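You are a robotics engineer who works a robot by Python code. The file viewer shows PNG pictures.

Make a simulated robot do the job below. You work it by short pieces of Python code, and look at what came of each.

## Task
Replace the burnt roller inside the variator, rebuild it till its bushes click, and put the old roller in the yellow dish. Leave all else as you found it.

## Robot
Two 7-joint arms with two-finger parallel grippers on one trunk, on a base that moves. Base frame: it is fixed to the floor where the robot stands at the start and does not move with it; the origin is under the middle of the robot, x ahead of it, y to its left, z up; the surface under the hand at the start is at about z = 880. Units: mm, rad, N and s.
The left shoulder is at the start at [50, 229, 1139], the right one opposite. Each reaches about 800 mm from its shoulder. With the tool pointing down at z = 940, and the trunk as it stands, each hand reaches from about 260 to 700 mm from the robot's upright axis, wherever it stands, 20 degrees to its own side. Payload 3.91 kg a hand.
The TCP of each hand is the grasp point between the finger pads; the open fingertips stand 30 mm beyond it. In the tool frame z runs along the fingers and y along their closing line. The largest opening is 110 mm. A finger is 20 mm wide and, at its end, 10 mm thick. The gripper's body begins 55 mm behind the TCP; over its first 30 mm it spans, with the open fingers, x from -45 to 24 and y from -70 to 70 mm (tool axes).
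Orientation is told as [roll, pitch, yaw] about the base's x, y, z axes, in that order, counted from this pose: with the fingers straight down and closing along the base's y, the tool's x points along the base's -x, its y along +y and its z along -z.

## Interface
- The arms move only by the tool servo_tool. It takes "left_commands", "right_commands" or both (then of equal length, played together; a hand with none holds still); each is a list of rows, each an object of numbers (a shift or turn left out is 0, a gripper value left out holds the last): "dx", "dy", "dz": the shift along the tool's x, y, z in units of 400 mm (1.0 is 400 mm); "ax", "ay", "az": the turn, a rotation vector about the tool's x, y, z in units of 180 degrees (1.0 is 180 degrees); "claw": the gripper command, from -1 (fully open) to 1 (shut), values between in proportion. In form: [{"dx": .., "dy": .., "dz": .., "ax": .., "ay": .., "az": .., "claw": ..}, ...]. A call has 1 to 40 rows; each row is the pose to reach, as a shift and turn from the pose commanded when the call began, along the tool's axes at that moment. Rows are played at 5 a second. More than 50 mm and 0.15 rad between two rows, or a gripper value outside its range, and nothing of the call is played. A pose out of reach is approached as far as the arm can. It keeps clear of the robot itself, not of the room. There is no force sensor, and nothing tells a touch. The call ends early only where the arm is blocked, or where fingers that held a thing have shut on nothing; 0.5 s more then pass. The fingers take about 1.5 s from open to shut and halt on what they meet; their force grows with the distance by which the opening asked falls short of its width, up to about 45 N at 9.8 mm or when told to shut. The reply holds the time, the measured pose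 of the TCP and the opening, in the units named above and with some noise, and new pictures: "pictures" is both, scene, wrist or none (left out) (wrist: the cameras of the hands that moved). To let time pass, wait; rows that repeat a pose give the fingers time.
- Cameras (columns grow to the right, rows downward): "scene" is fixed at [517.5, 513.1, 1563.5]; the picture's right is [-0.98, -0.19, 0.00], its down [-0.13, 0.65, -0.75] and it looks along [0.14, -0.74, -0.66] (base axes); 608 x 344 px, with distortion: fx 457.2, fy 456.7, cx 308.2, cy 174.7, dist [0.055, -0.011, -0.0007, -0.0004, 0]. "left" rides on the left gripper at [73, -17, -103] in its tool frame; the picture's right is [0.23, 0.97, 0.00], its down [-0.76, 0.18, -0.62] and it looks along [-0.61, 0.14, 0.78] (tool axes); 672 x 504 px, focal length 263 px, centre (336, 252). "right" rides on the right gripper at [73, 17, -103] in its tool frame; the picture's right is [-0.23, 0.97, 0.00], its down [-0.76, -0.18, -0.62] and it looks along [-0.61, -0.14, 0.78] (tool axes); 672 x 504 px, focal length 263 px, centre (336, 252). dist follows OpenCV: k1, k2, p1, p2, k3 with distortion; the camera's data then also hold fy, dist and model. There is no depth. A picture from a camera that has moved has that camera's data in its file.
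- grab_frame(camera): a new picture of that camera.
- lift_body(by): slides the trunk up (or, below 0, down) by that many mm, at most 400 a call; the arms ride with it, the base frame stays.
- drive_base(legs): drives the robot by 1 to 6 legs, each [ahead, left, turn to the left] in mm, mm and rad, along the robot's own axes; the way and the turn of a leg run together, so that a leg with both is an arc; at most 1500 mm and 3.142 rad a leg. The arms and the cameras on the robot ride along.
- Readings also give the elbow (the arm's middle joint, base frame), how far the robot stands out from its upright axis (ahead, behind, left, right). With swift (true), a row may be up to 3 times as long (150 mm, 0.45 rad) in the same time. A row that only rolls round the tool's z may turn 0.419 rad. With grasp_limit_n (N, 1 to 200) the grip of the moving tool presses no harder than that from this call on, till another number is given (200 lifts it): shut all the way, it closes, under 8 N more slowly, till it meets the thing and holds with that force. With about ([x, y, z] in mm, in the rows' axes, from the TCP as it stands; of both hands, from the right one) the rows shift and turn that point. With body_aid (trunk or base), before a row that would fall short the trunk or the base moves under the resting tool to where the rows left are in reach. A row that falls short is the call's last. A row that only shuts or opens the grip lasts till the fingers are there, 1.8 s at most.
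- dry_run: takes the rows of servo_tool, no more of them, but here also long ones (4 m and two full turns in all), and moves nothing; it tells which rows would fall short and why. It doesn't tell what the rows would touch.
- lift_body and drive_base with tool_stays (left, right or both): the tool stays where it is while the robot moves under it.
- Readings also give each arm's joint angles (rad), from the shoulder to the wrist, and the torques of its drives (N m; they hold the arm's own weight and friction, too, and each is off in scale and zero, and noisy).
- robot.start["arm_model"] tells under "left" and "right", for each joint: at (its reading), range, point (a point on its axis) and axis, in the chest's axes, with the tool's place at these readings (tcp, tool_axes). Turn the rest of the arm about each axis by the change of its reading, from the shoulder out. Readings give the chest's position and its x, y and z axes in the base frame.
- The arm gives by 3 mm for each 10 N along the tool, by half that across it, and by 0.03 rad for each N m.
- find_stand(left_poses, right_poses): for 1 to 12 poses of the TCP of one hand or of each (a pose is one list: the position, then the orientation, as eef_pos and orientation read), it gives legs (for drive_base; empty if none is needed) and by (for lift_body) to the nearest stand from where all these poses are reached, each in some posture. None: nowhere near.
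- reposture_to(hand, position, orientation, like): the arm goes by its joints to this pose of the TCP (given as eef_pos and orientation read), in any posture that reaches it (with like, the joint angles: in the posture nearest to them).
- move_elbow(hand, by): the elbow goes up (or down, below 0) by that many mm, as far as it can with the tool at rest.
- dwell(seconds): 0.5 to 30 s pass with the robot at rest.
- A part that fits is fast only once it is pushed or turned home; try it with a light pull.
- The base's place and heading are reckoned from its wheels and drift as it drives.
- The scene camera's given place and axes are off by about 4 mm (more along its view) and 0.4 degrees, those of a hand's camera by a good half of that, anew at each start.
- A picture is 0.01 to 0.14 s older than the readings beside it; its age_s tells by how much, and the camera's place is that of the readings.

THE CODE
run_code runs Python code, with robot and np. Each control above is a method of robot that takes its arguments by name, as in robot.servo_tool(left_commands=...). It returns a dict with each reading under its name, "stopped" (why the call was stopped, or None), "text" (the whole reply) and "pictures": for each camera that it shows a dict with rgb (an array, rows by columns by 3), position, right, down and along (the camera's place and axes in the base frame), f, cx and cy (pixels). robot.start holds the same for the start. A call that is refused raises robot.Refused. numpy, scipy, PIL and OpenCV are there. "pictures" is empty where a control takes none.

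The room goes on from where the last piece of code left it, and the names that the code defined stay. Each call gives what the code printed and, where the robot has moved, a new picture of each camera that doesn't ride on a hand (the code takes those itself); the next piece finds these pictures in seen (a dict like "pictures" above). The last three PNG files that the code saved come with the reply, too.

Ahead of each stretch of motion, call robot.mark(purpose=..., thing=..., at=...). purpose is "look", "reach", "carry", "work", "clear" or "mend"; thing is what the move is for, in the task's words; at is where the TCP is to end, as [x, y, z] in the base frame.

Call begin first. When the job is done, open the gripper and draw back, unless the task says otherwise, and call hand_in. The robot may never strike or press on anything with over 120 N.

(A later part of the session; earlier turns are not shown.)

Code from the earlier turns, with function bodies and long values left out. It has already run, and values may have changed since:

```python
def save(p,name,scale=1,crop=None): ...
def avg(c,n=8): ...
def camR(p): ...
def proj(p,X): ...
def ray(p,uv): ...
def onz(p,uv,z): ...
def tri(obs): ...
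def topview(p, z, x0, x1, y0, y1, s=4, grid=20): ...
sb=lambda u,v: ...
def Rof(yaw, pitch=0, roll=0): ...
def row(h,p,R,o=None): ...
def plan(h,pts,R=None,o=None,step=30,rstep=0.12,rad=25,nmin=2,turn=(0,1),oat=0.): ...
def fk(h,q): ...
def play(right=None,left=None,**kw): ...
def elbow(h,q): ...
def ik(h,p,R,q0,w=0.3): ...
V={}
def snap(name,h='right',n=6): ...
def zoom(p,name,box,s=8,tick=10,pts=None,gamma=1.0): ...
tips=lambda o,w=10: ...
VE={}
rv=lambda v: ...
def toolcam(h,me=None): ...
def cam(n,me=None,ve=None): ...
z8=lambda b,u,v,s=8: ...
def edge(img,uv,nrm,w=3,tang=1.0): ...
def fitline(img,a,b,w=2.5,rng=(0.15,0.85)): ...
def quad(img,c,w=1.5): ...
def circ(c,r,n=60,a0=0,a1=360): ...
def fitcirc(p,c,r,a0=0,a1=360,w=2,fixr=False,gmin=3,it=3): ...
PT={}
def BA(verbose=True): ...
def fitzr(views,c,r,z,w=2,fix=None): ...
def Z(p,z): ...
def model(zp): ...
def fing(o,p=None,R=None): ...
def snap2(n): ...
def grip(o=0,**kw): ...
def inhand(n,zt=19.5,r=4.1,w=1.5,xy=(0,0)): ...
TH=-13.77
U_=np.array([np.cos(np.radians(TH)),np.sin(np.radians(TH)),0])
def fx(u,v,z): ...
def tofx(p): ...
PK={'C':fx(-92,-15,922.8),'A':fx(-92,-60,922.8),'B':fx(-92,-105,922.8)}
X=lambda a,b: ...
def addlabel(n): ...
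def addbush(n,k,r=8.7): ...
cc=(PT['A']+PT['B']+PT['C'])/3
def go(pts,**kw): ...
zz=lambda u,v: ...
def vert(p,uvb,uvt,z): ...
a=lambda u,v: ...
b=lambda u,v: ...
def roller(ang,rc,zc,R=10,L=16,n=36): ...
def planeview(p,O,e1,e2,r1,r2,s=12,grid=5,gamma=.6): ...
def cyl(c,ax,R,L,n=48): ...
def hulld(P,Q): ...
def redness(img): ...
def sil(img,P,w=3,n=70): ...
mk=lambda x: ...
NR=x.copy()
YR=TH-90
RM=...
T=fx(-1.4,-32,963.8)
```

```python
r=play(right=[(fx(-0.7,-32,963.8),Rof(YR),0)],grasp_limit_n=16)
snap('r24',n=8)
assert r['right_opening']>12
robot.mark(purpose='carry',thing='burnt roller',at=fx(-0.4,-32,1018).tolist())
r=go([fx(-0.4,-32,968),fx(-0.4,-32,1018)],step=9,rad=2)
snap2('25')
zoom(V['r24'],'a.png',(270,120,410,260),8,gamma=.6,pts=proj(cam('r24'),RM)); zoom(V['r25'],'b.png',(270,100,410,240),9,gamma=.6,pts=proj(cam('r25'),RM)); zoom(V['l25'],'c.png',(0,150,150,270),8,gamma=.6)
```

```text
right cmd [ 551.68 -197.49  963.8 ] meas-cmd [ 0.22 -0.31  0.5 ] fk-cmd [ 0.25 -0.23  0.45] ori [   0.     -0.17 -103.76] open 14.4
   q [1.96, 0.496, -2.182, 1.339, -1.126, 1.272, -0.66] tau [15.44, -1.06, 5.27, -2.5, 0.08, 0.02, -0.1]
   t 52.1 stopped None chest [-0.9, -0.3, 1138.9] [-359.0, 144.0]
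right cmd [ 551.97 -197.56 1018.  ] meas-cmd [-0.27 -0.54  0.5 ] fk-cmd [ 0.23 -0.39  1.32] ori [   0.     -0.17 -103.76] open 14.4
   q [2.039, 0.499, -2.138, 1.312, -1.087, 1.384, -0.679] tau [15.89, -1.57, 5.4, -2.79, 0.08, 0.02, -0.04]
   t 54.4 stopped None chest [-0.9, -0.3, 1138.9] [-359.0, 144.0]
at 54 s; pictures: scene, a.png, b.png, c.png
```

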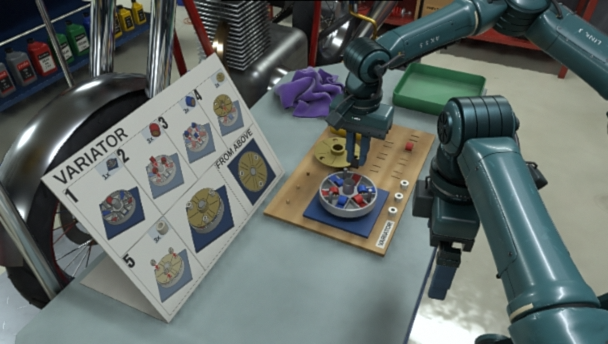

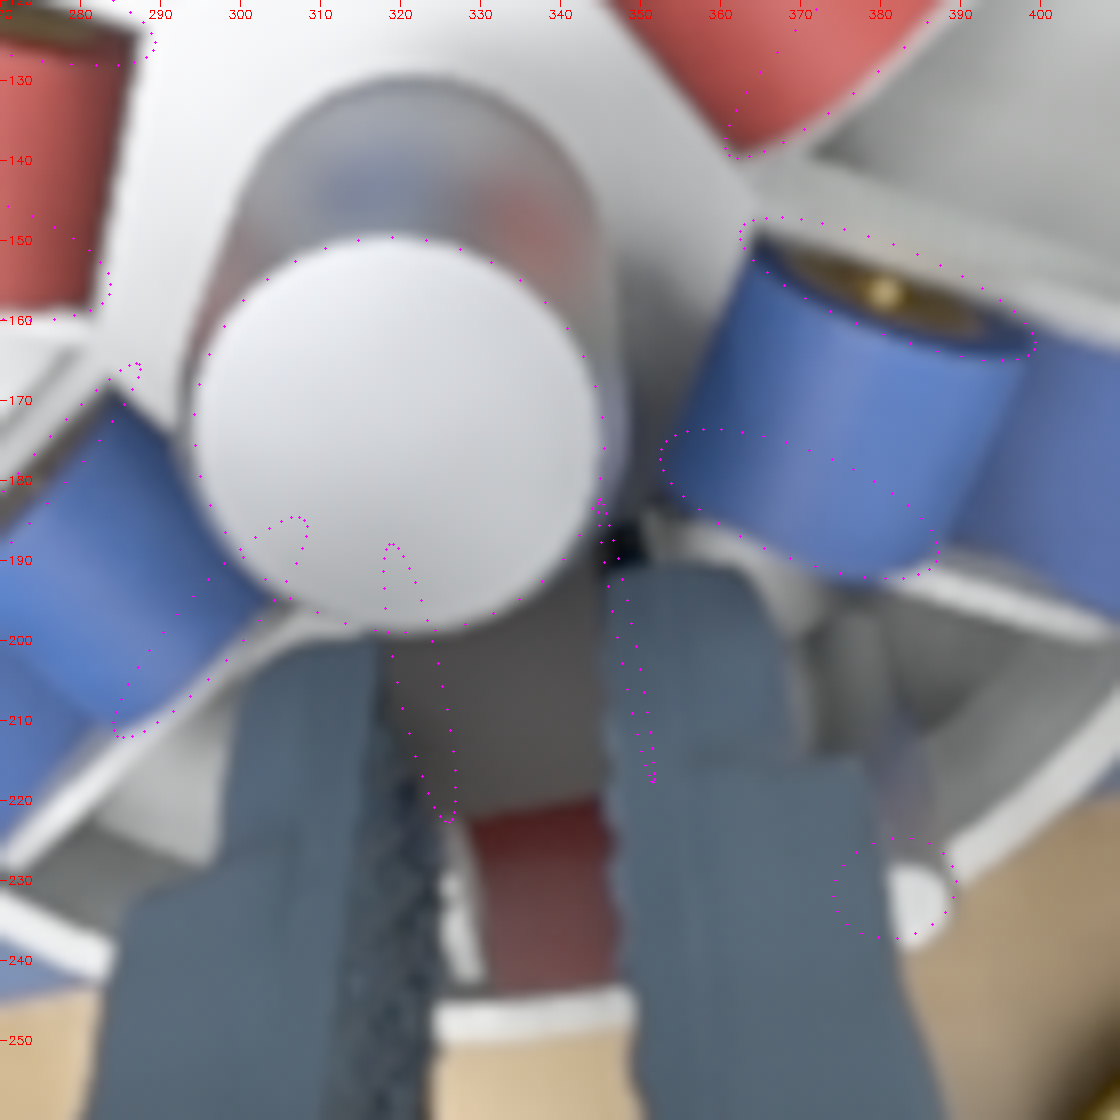

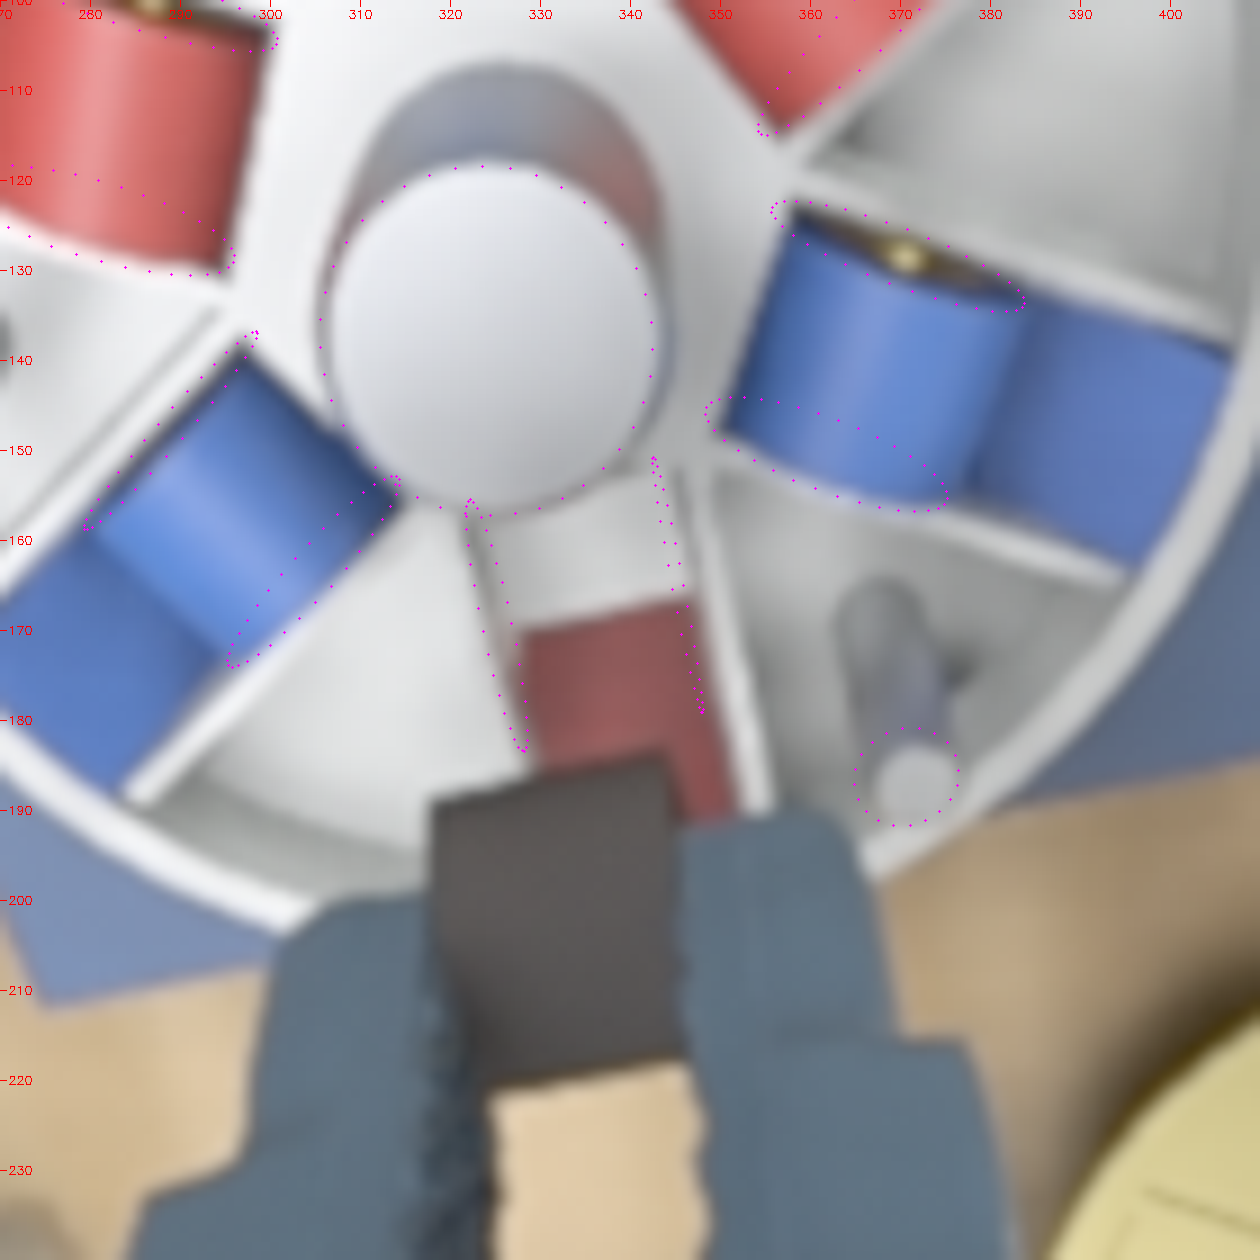

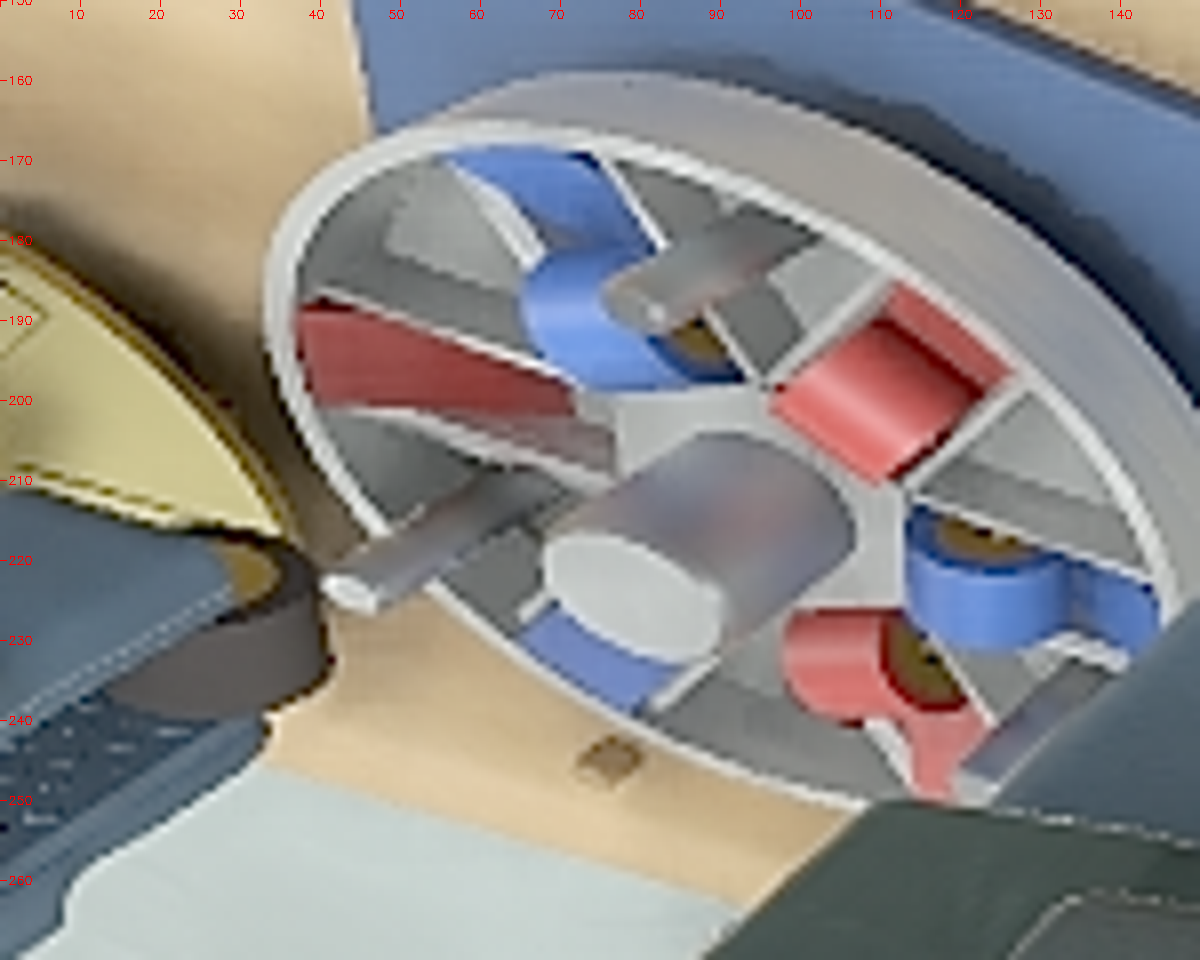

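```python
DS=fx(77,-270,937.5)
robot.mark(purpose='carry',thing='burnt roller to the yellow dish',at=DS.tolist())
r=go([Z(DS,1005),DS],step=30,rad=40)
snap('r26'); save(V['r26'],'a.png',2)
```

```text
right cmd [ 570.49 -447.14  937.5 ] meas-cmd [-0.19  0.44  1.  ] fk-cmd [-0.51 -0.14 -0.41] ori [   0.     -0.17 -103.76] open 14.4
   q [1.799, 0.801, -2.122, 0.922, -1.208, 1.37, -1.288] tau [14.77, -1.85, 4.28, -1.57, 0.04, -0.12, 0.04]
   t 57.4 stopped None chest [1.1, 1.3, 1139.9] [-359.0, 144.0]
at 57 s; pictures: scene, a.png
```

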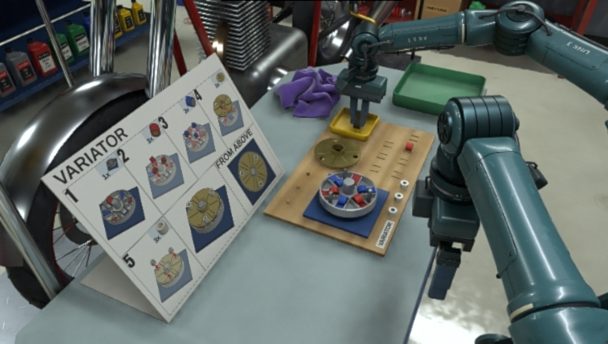

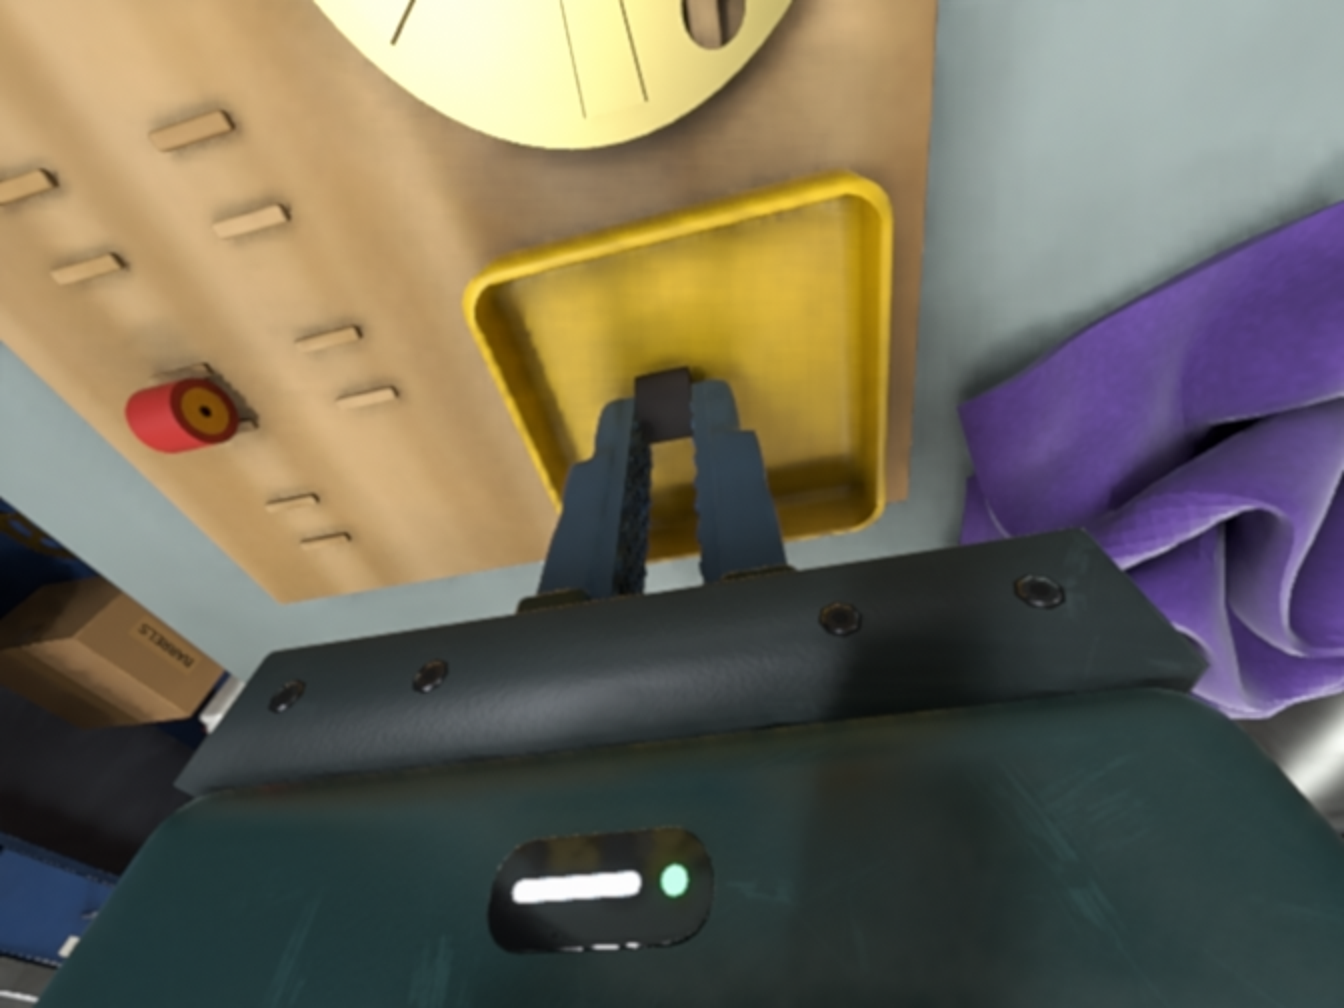

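```python
print(tofx(tri([(cam('r26'),(205/2,411/2)),(cam('r26'),(205/2,411/2))][:1]+[(cam('r14'),tuple(proj(cam('r14'),NR[:3]+7.5*U_)))])[0]))
robot.mark(purpose='clear',thing='burnt roller',at=DS.tolist())
r=grip(28)
GN=fx(-65.8,-240.7,936.2)
robot.mark(purpose='reach',thing='new roller',at=GN.tolist())
r=go([Z(DS,975),Z(GN,975),GN],step=25,rad=20)
snap('r27',n=10); save(V['r27'],'a.png',2)
zoom(V['r27'],'b.png',(280,150,400,260),10,gamma=.7,pts=proj(cam('r27'),cyl(Z(NR,902.7),U_,10,15)))
```

```text
[ -56.85 -239.41  901.5 ]
right cmd [ 570.49 -447.14  937.5 ] meas-cmd [-0.29  0.84  1.  ] fk-cmd [-0.35  0.8   0.31] ori [   0.     -0.17 -103.76] open 28.1
   q [1.801, 0.801, -2.122, 0.925, -1.208, 1.37, -1.288] tau [15.28, -1.6, 4.62, -2.13, 0.01, -0.03, 0.0]
   t 58.2 stopped None chest [1.1, 1.4, 1139.8] [-359.0, 144.0]
right cmd [ 438.77 -384.7   936.2 ] meas-cmd [ 0.63 -0.    0.2 ] fk-cmd [ 0.25 -0.39  0.19] ori [   0.     -0.17 -103.93] open 28.1
   q [2.0, 1.194, -2.147, 1.761, -1.452, 1.375, -0.819] tau [10.07, -4.37, 6.11, -0.82, 0.06, -0.05, -0.08]
   t 61.0 stopped None chest [0.9, 0.4, 1138.0] [-359.0, 144.0]
at 61 s; pictures: scene, a.png, b.png
```

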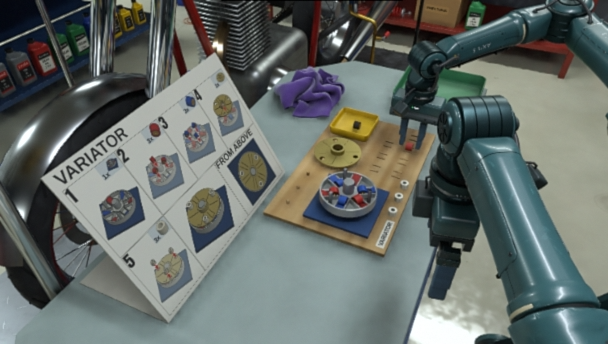

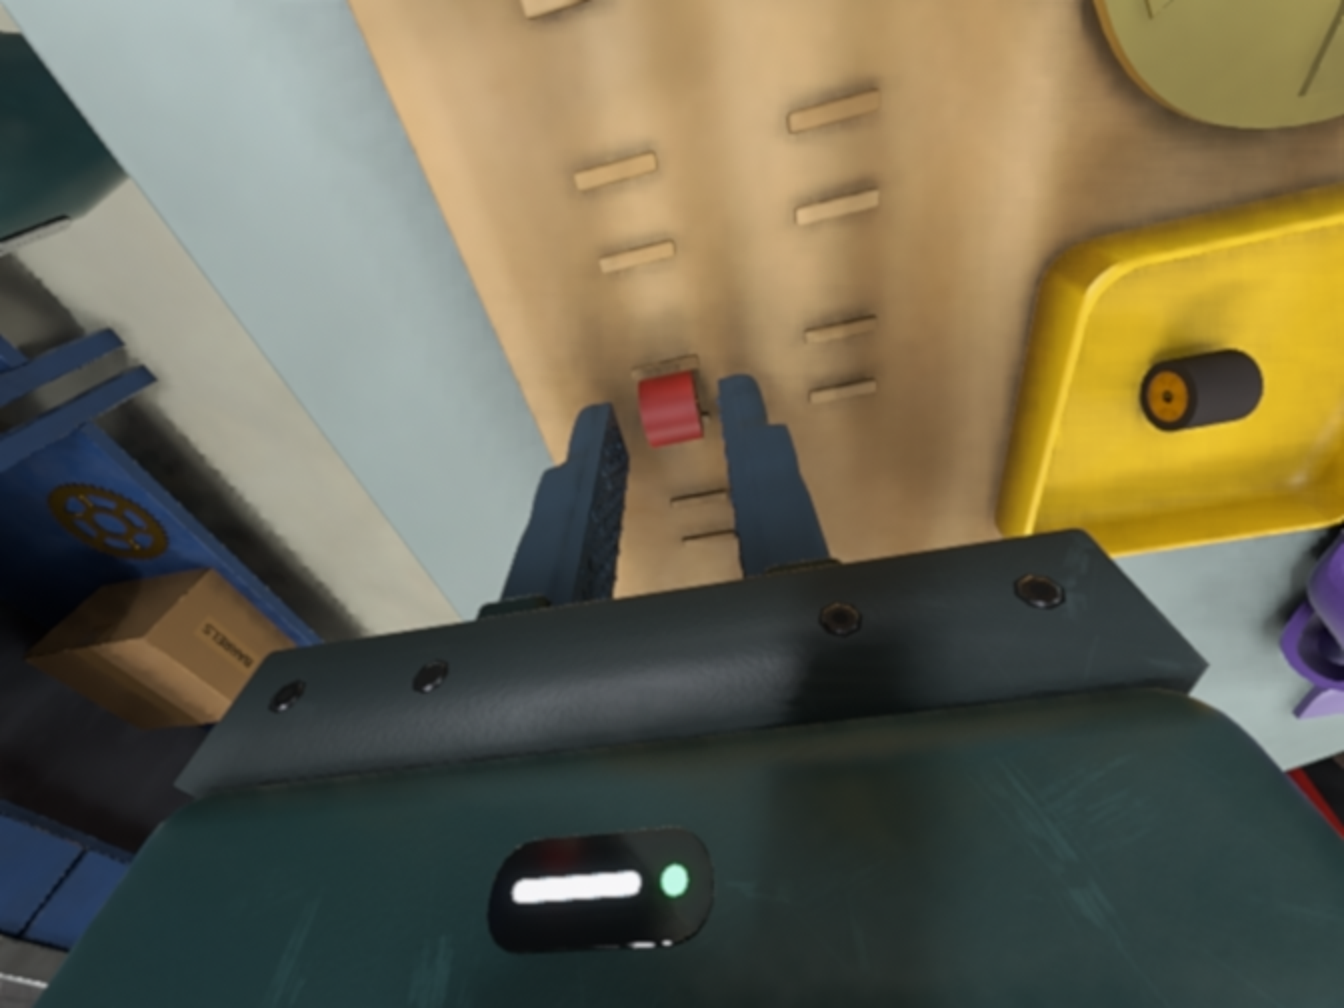

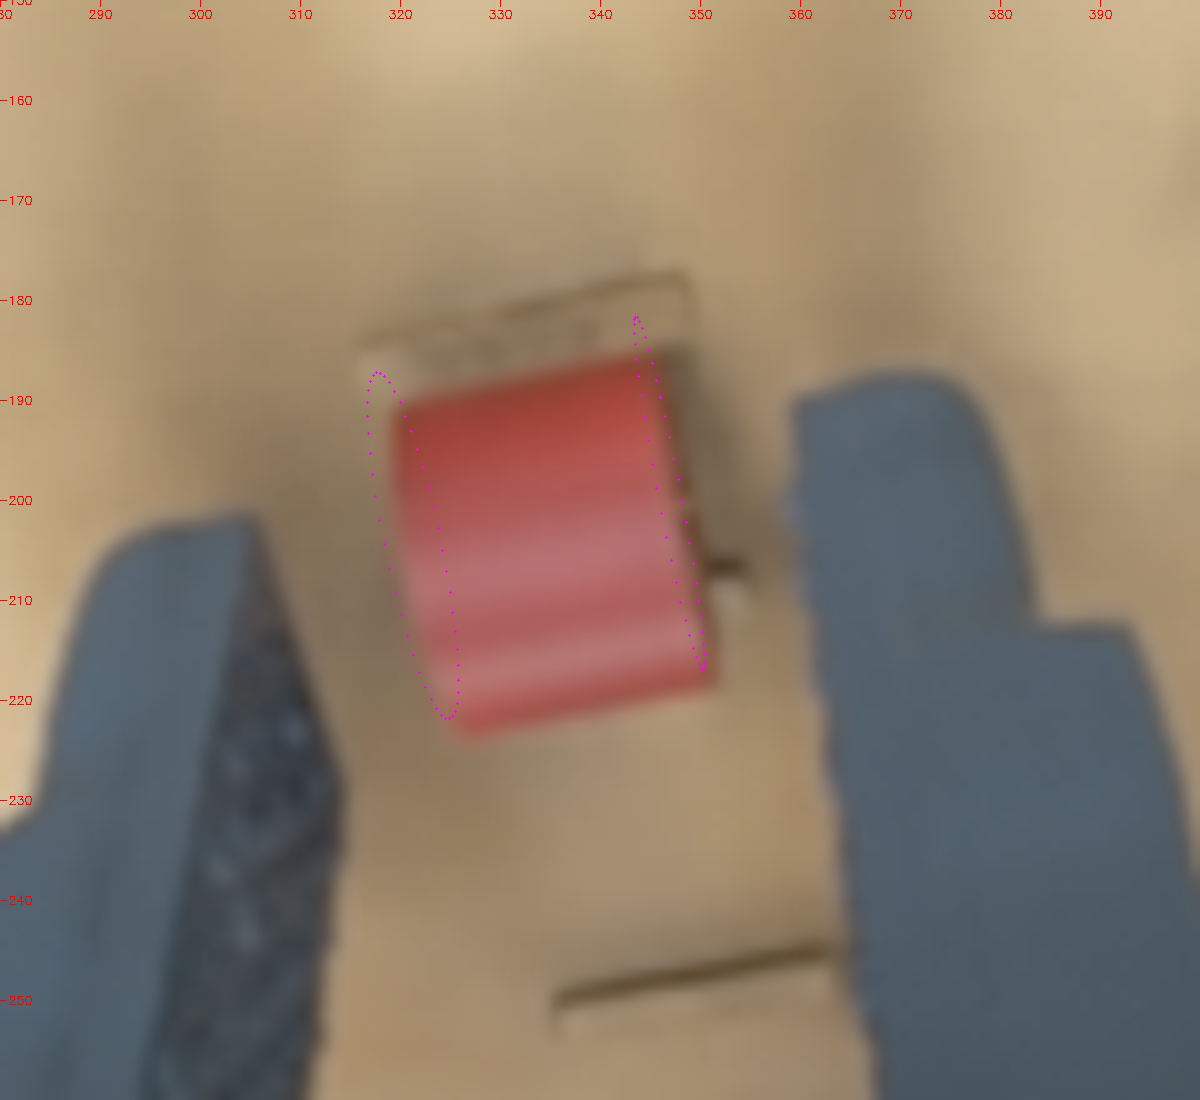

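```python
GN=fx(-65.1,-241.8,936.0)
r=play(right=[(GN,Rof(YR),0)]); snap('r28')
assert 12<r['right_opening']<17
T=fx(-0.1,-32,980)
robot.mark(purpose='carry',thing='new roller',at=fx(0,-32,964).tolist())
r=go([Z(GN,1018),Z(T,1018),T],step=28,rad=20)
snap('r29',n=10); snap('l29','left',6); VE['l29']=VE['l1']
zoom(V['r28'],'a.png',(280,150,400,260),8,gamma=.7)
zoom(V['r29'],'b.png',(270,110,410,250),9,gamma=.6,pts=proj(cam('r29'),RM)); zoom(V['l29'],'c.png',(0,150,150,270),8,gamma=.6,pts=proj(cam('l29'),np.vstack([RM,fing(14.4)])))
```

```text
right cmd [ 439.19 -385.93  936.  ] meas-cmd [ 0.01 -0.57  0.  ] fk-cmd [-0.44 -0.45  0.34] ori [  -0.06   -0.17 -103.76] open 14.7
   q [2.0, 1.196, -2.147, 1.759, -1.452, 1.377, -0.822] tau [10.17, -3.91, 6.33, -0.93, 0.02, -0.04, -0.02]
   t 62.2 stopped None chest [0.8, 0.4, 1138.0] [-359.0, 144.0]
right cmd [ 552.26 -197.63  980.  ] meas-cmd [-0.16  1.23 -2.  ] fk-cmd [-0.21 -0.26 -0.79] ori [  -0.06   -0.17 -103.76] open 14.1
   q [1.902, 0.539, -2.025, 1.335, -1.227, 1.379, -0.63] tau [15.26, -1.37, 5.64, -1.76, -0.03, -0.1, -0.04]
   t 65.8 stopped None chest [-0.3, 0.6, 1139.8] [-359.0, 144.0]
at 66 s; pictures: scene, a.png, b.png, c.png
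```

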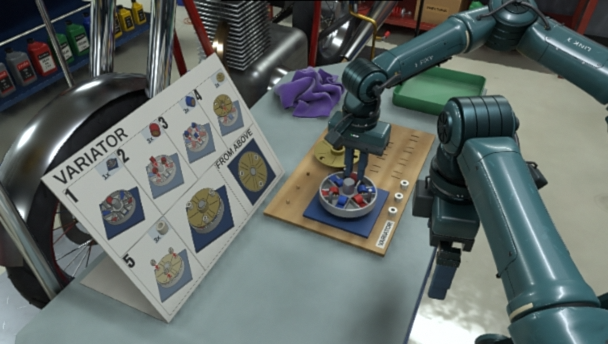

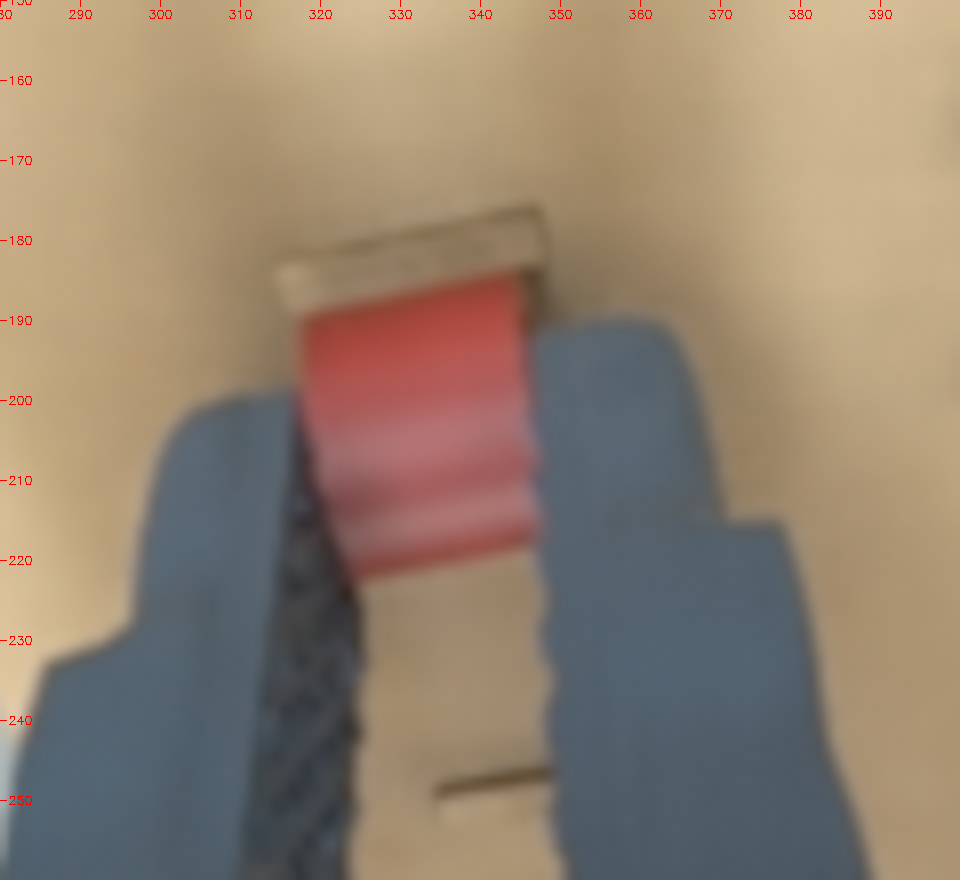

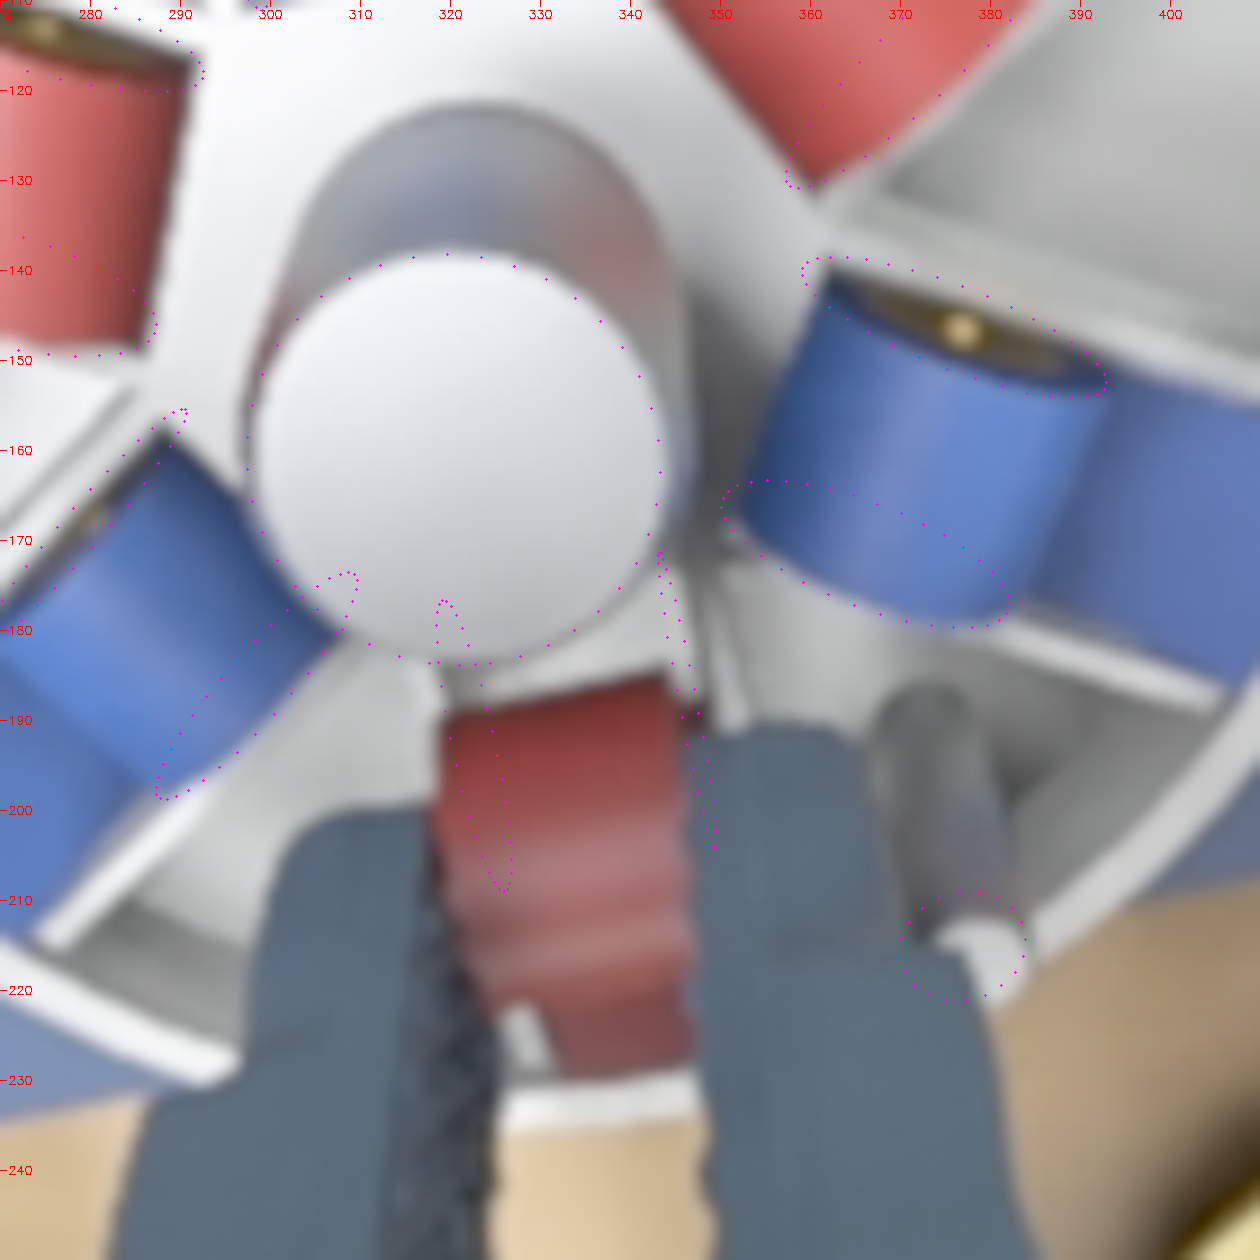

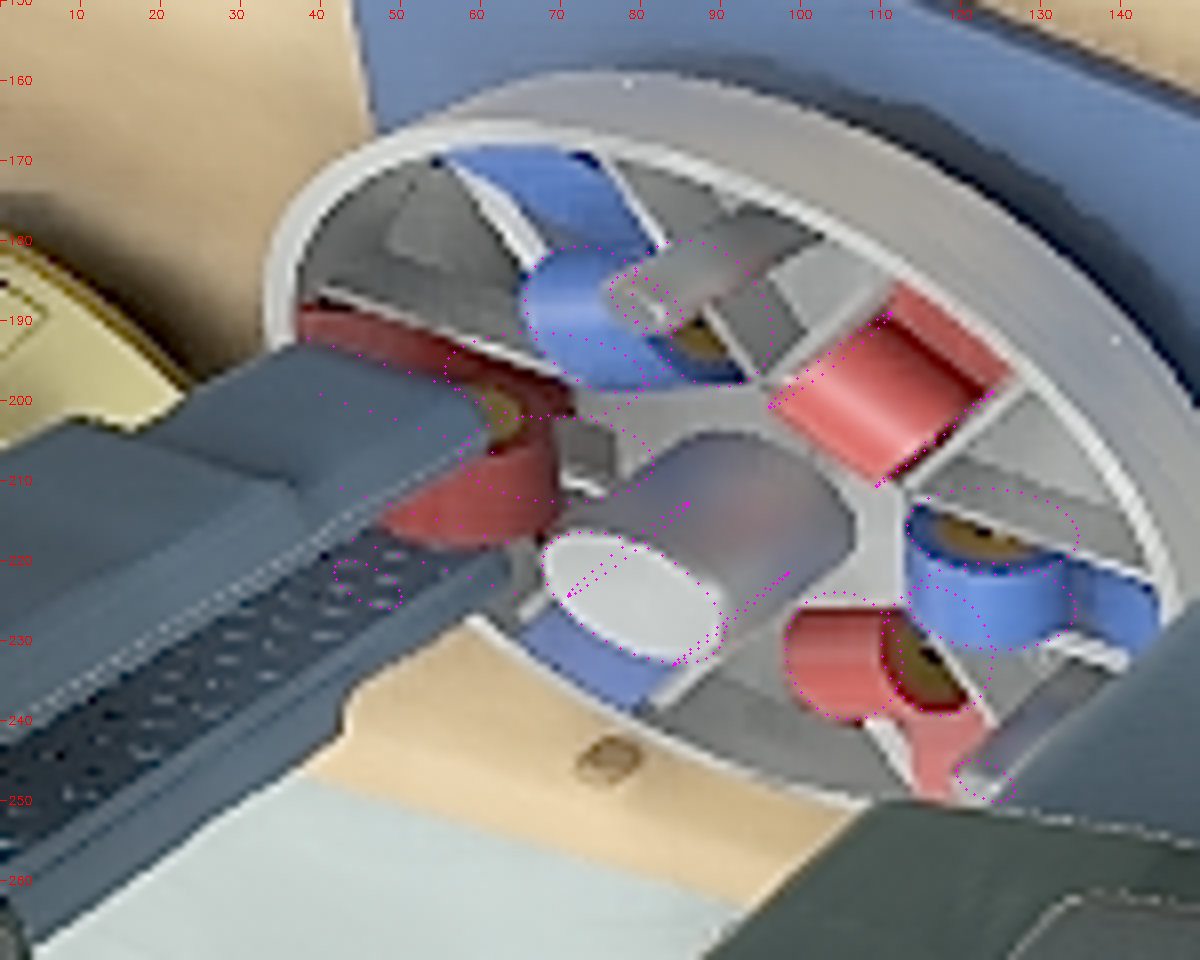

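```python
for n in ['r21','r22','r24','r25','r29']:
    c=fitcirc(cam(n),Z(cc,959.9),10.8,w=2); print(n,tofx(c[0]),c[1:])
du=float(np.clip(tofx(c[0])[0],-1,1))
r=go([fx(du,-32,977),fx(du,-32,964.8)],step=4,rad=1)
snap('r30',n=10); snap('l30','left',6); VE['l30']=VE['l1']
c=fitcirc(cam('r30'),Z(cc,959.9),10.8,w=2); print(tofx(c[0]),c[1:])
zoom(V['r30'],'b.png',(270,120,410,260),8,gamma=.6,pts=proj(cam('r30'),RM)); zoom(V['l30'],'c.png',(0,150,150,270),8,gamma=.6,pts=proj(cam('l30'),np.vstack([RM,fing(14.4)])))
```

```text
r21 [ -0.02   0.35 959.9 ] (np.float64(10.651831819146341), np.float64(0.06682124044856685), 60)
r22 [  0.1    0.48 959.9 ] (np.float64(10.6462889196371), np.float64(0.04607007308828148), 60)
r24 [ -0.15   0.03 959.9 ] (np.float64(10.646513244474013), np.float64(0.03070141288325523), 59)
r25 [  0.3   -0.01 959.9 ] (np.float64(10.739798307807497), np.float64(0.13594996212098742), 59)
r29 [  0.36  -0.1  959.9 ] (np.float64(10.706021452330678), np.float64(0.07728429719141161), 60)
right cmd [ 552.7  -197.74  964.8 ] meas-cmd [-0.    0.14  1.2 ] fk-cmd [-0.39 -0.27 -0.08] ori [  -0.06   -0.11 -103.76] open 14.1
   q [1.876, 0.538, -2.03, 1.335, -1.241, 1.356, -0.63] tau [13.44, -1.04, 4.75, -1.82, -0.08, -0.11, -0.03]
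   t 67.1 stopped None chest [-0.5, 0.6, 1139.9] [-359.0, 144.0]
[  0.37   0.6  959.9 ] (np.float64(10.523669057880118), np.float64(0.03104018583068946), 60)
at 67 s; pictures: scene, b.png, c.png
```

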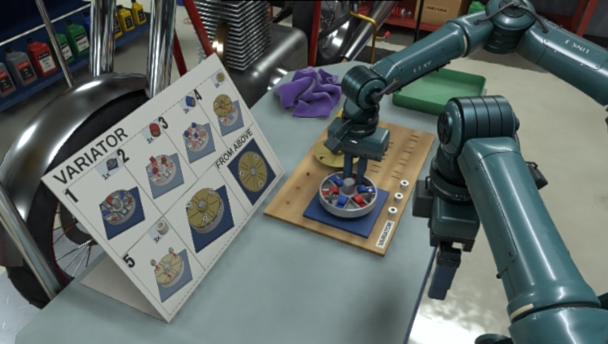

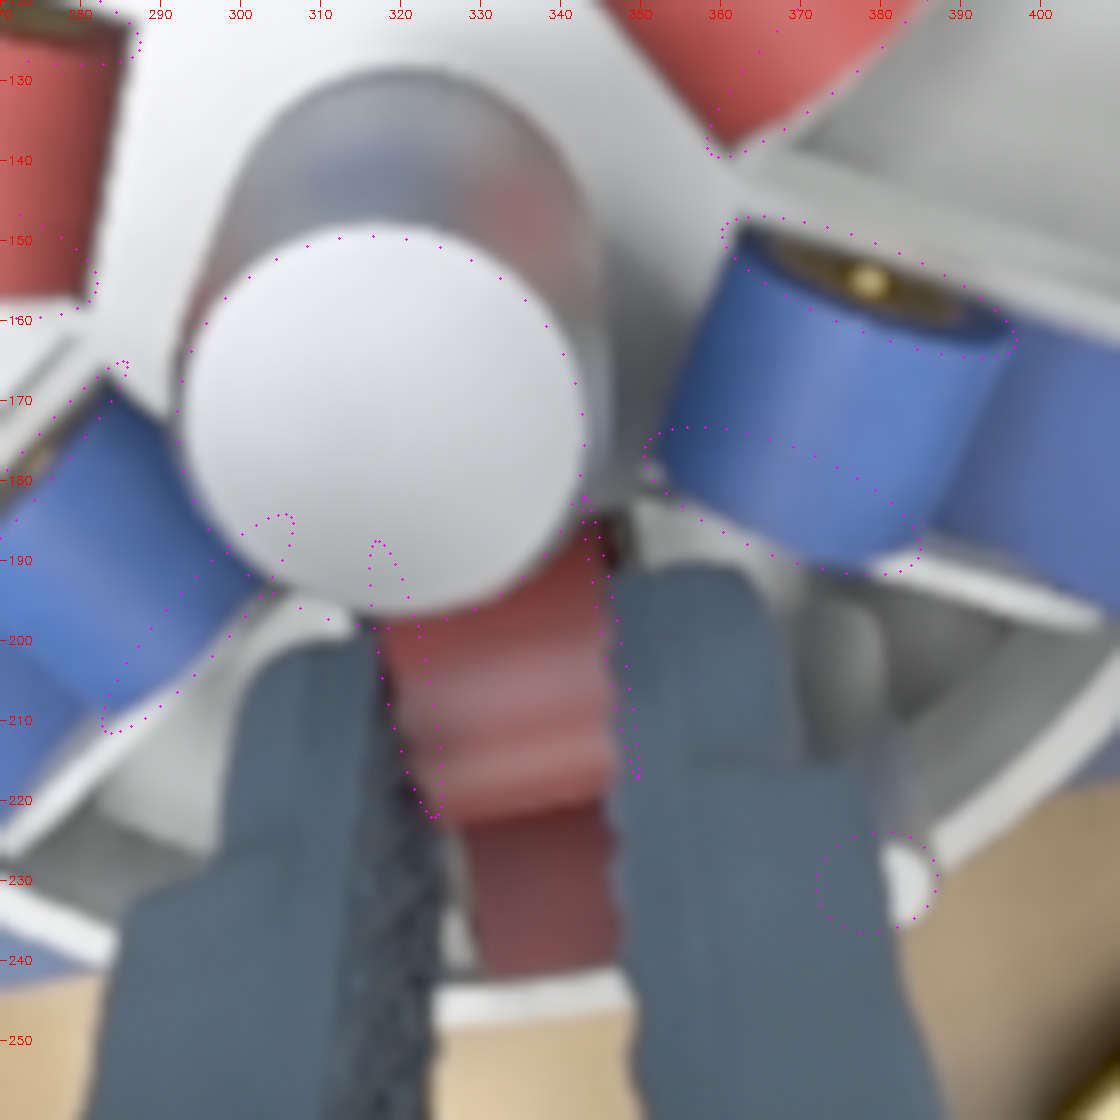

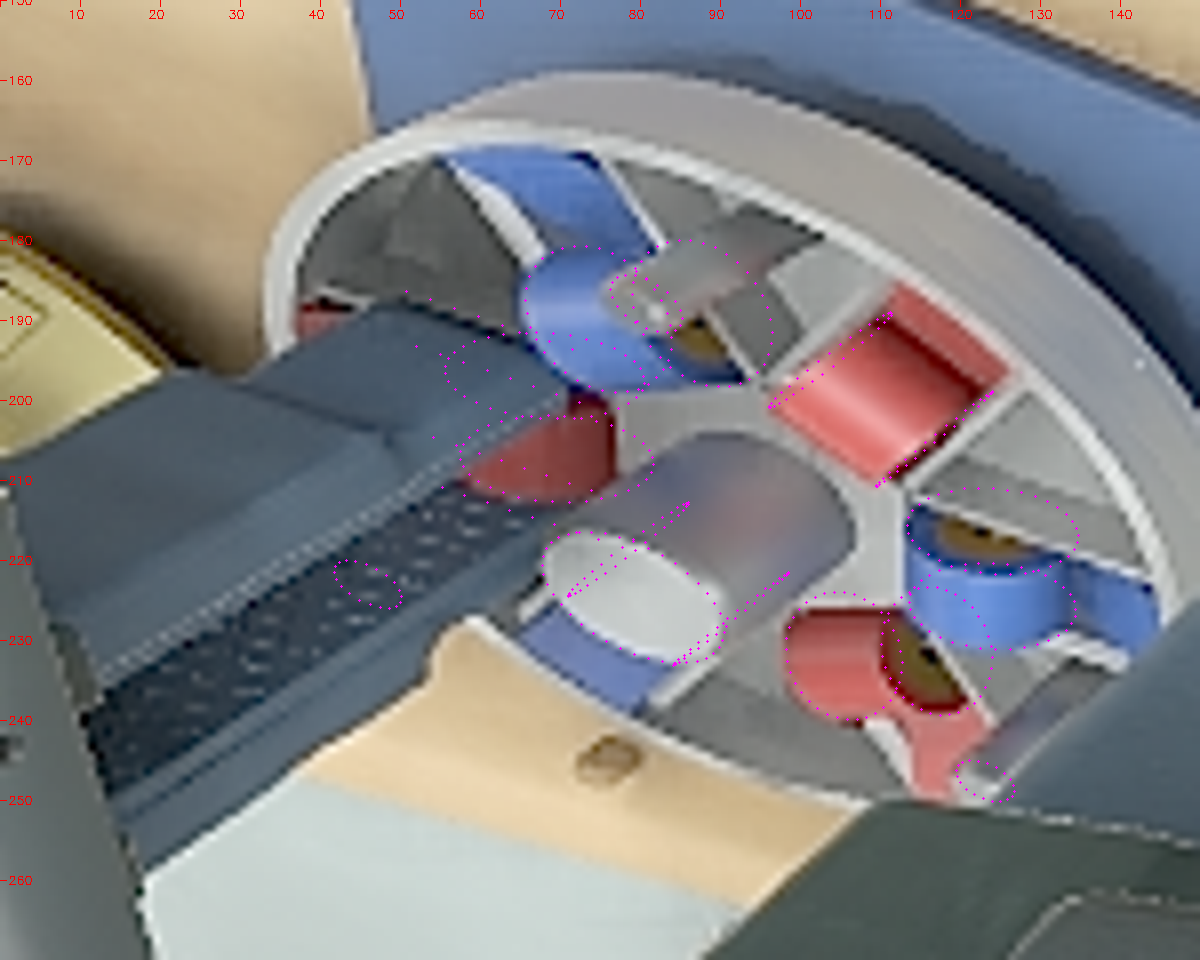

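```python
robot.mark(purpose='clear',thing='new roller',at=fx(du-0.7,-32,1012).tolist())
r=play(right=[(fx(du-0.7,-32,965.3),Rof(YR),18)])
snap('r31'); zoom(V['r31'],'a.png',(270,120,410,260),6,gamma=.6,pts=proj(cam('r31'),RM))
assert r['right_opening']>16.5
r=go([fx(du-0.8,-32,996)],step=9)
snap('r32'); save(V['r32'],'a.png',2)
GP2=Z(PK['P'],934.8)
robot.mark(purpose='reach',thing='variator plate',at=GP2.tolist())
r=go([Z(GP2,1005),GP2],R=Rof(-14),o=46,oat=0.15,step=22,rstep=0.14,rad=30,turn=(0.05,0.8))
snap2('33'); print(inhand('r33',20,16.8,2),inhand('r33',32,5.9,2,xy=(45,0)))
save(V['r33'],'b.png',2); zoom(V['l33'],'c.png',(0,150,150,270),8,gamma=.6,pts=proj(cam('l33'),RM))
```

```text
right cmd [ 552.02 -197.57  965.3 ] meas-cmd [0.48 0.17 1.  ] fk-cmd [-0.32  0.41 -0.07] ori [   0.06   -0.06 -103.93] open 18.1
   q [1.878, 0.539, -2.03, 1.34, -1.241, 1.354, -0.625] tau [15.49, -0.55, 5.83, -2.4, -0.11, -0.18, -0.07]
   t 67.9 stopped None chest [-0.4, 0.5, 1139.8] [-359.0, 144.0]
right cmd [ 551.93 -197.55  996.  ] meas-cmd [-0.53  0.35 -1.1 ] fk-cmd [0.5  0.37 0.15] ori [   0.06   -0.17 -103.88] open 18.2
   q [1.922, 0.539, -2.004, 1.326, -1.218, 1.415, -0.635] tau [16.15, -0.27, 5.64, -1.67, 0.01, 0.08, -0.12]
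   t 69.3 stopped None chest [-0.3, 0.5, 1139.8] [-359.0, 144.0]
right cmd [ 603.54 -329.94  934.8 ] meas-cmd [-0.14  1.34  0.6 ] fk-cmd [-0.51  0.57  0.05] ori [  0.06   0.11 -13.98] open 46.1
   q [1.696, 0.618, -1.911, 0.934, -1.325, 1.421, -2.616] tau [16.96, -0.41, 4.49, -1.44, -0.07, -0.18, 0.05]
   t 74.0 stopped None chest [0.3, -1.2, 1138.7] [-359.0, 144.0]
(array([-0.78, -1.21, 20.  ]), np.float64(17.06), np.float64(0.04), 57) (array([44.22, -1.04, 32.  ]), np.float64(6.05), np.float64(0.02), 60)
at 74 s; pictures: scene, a.png, b.png, c.png
```

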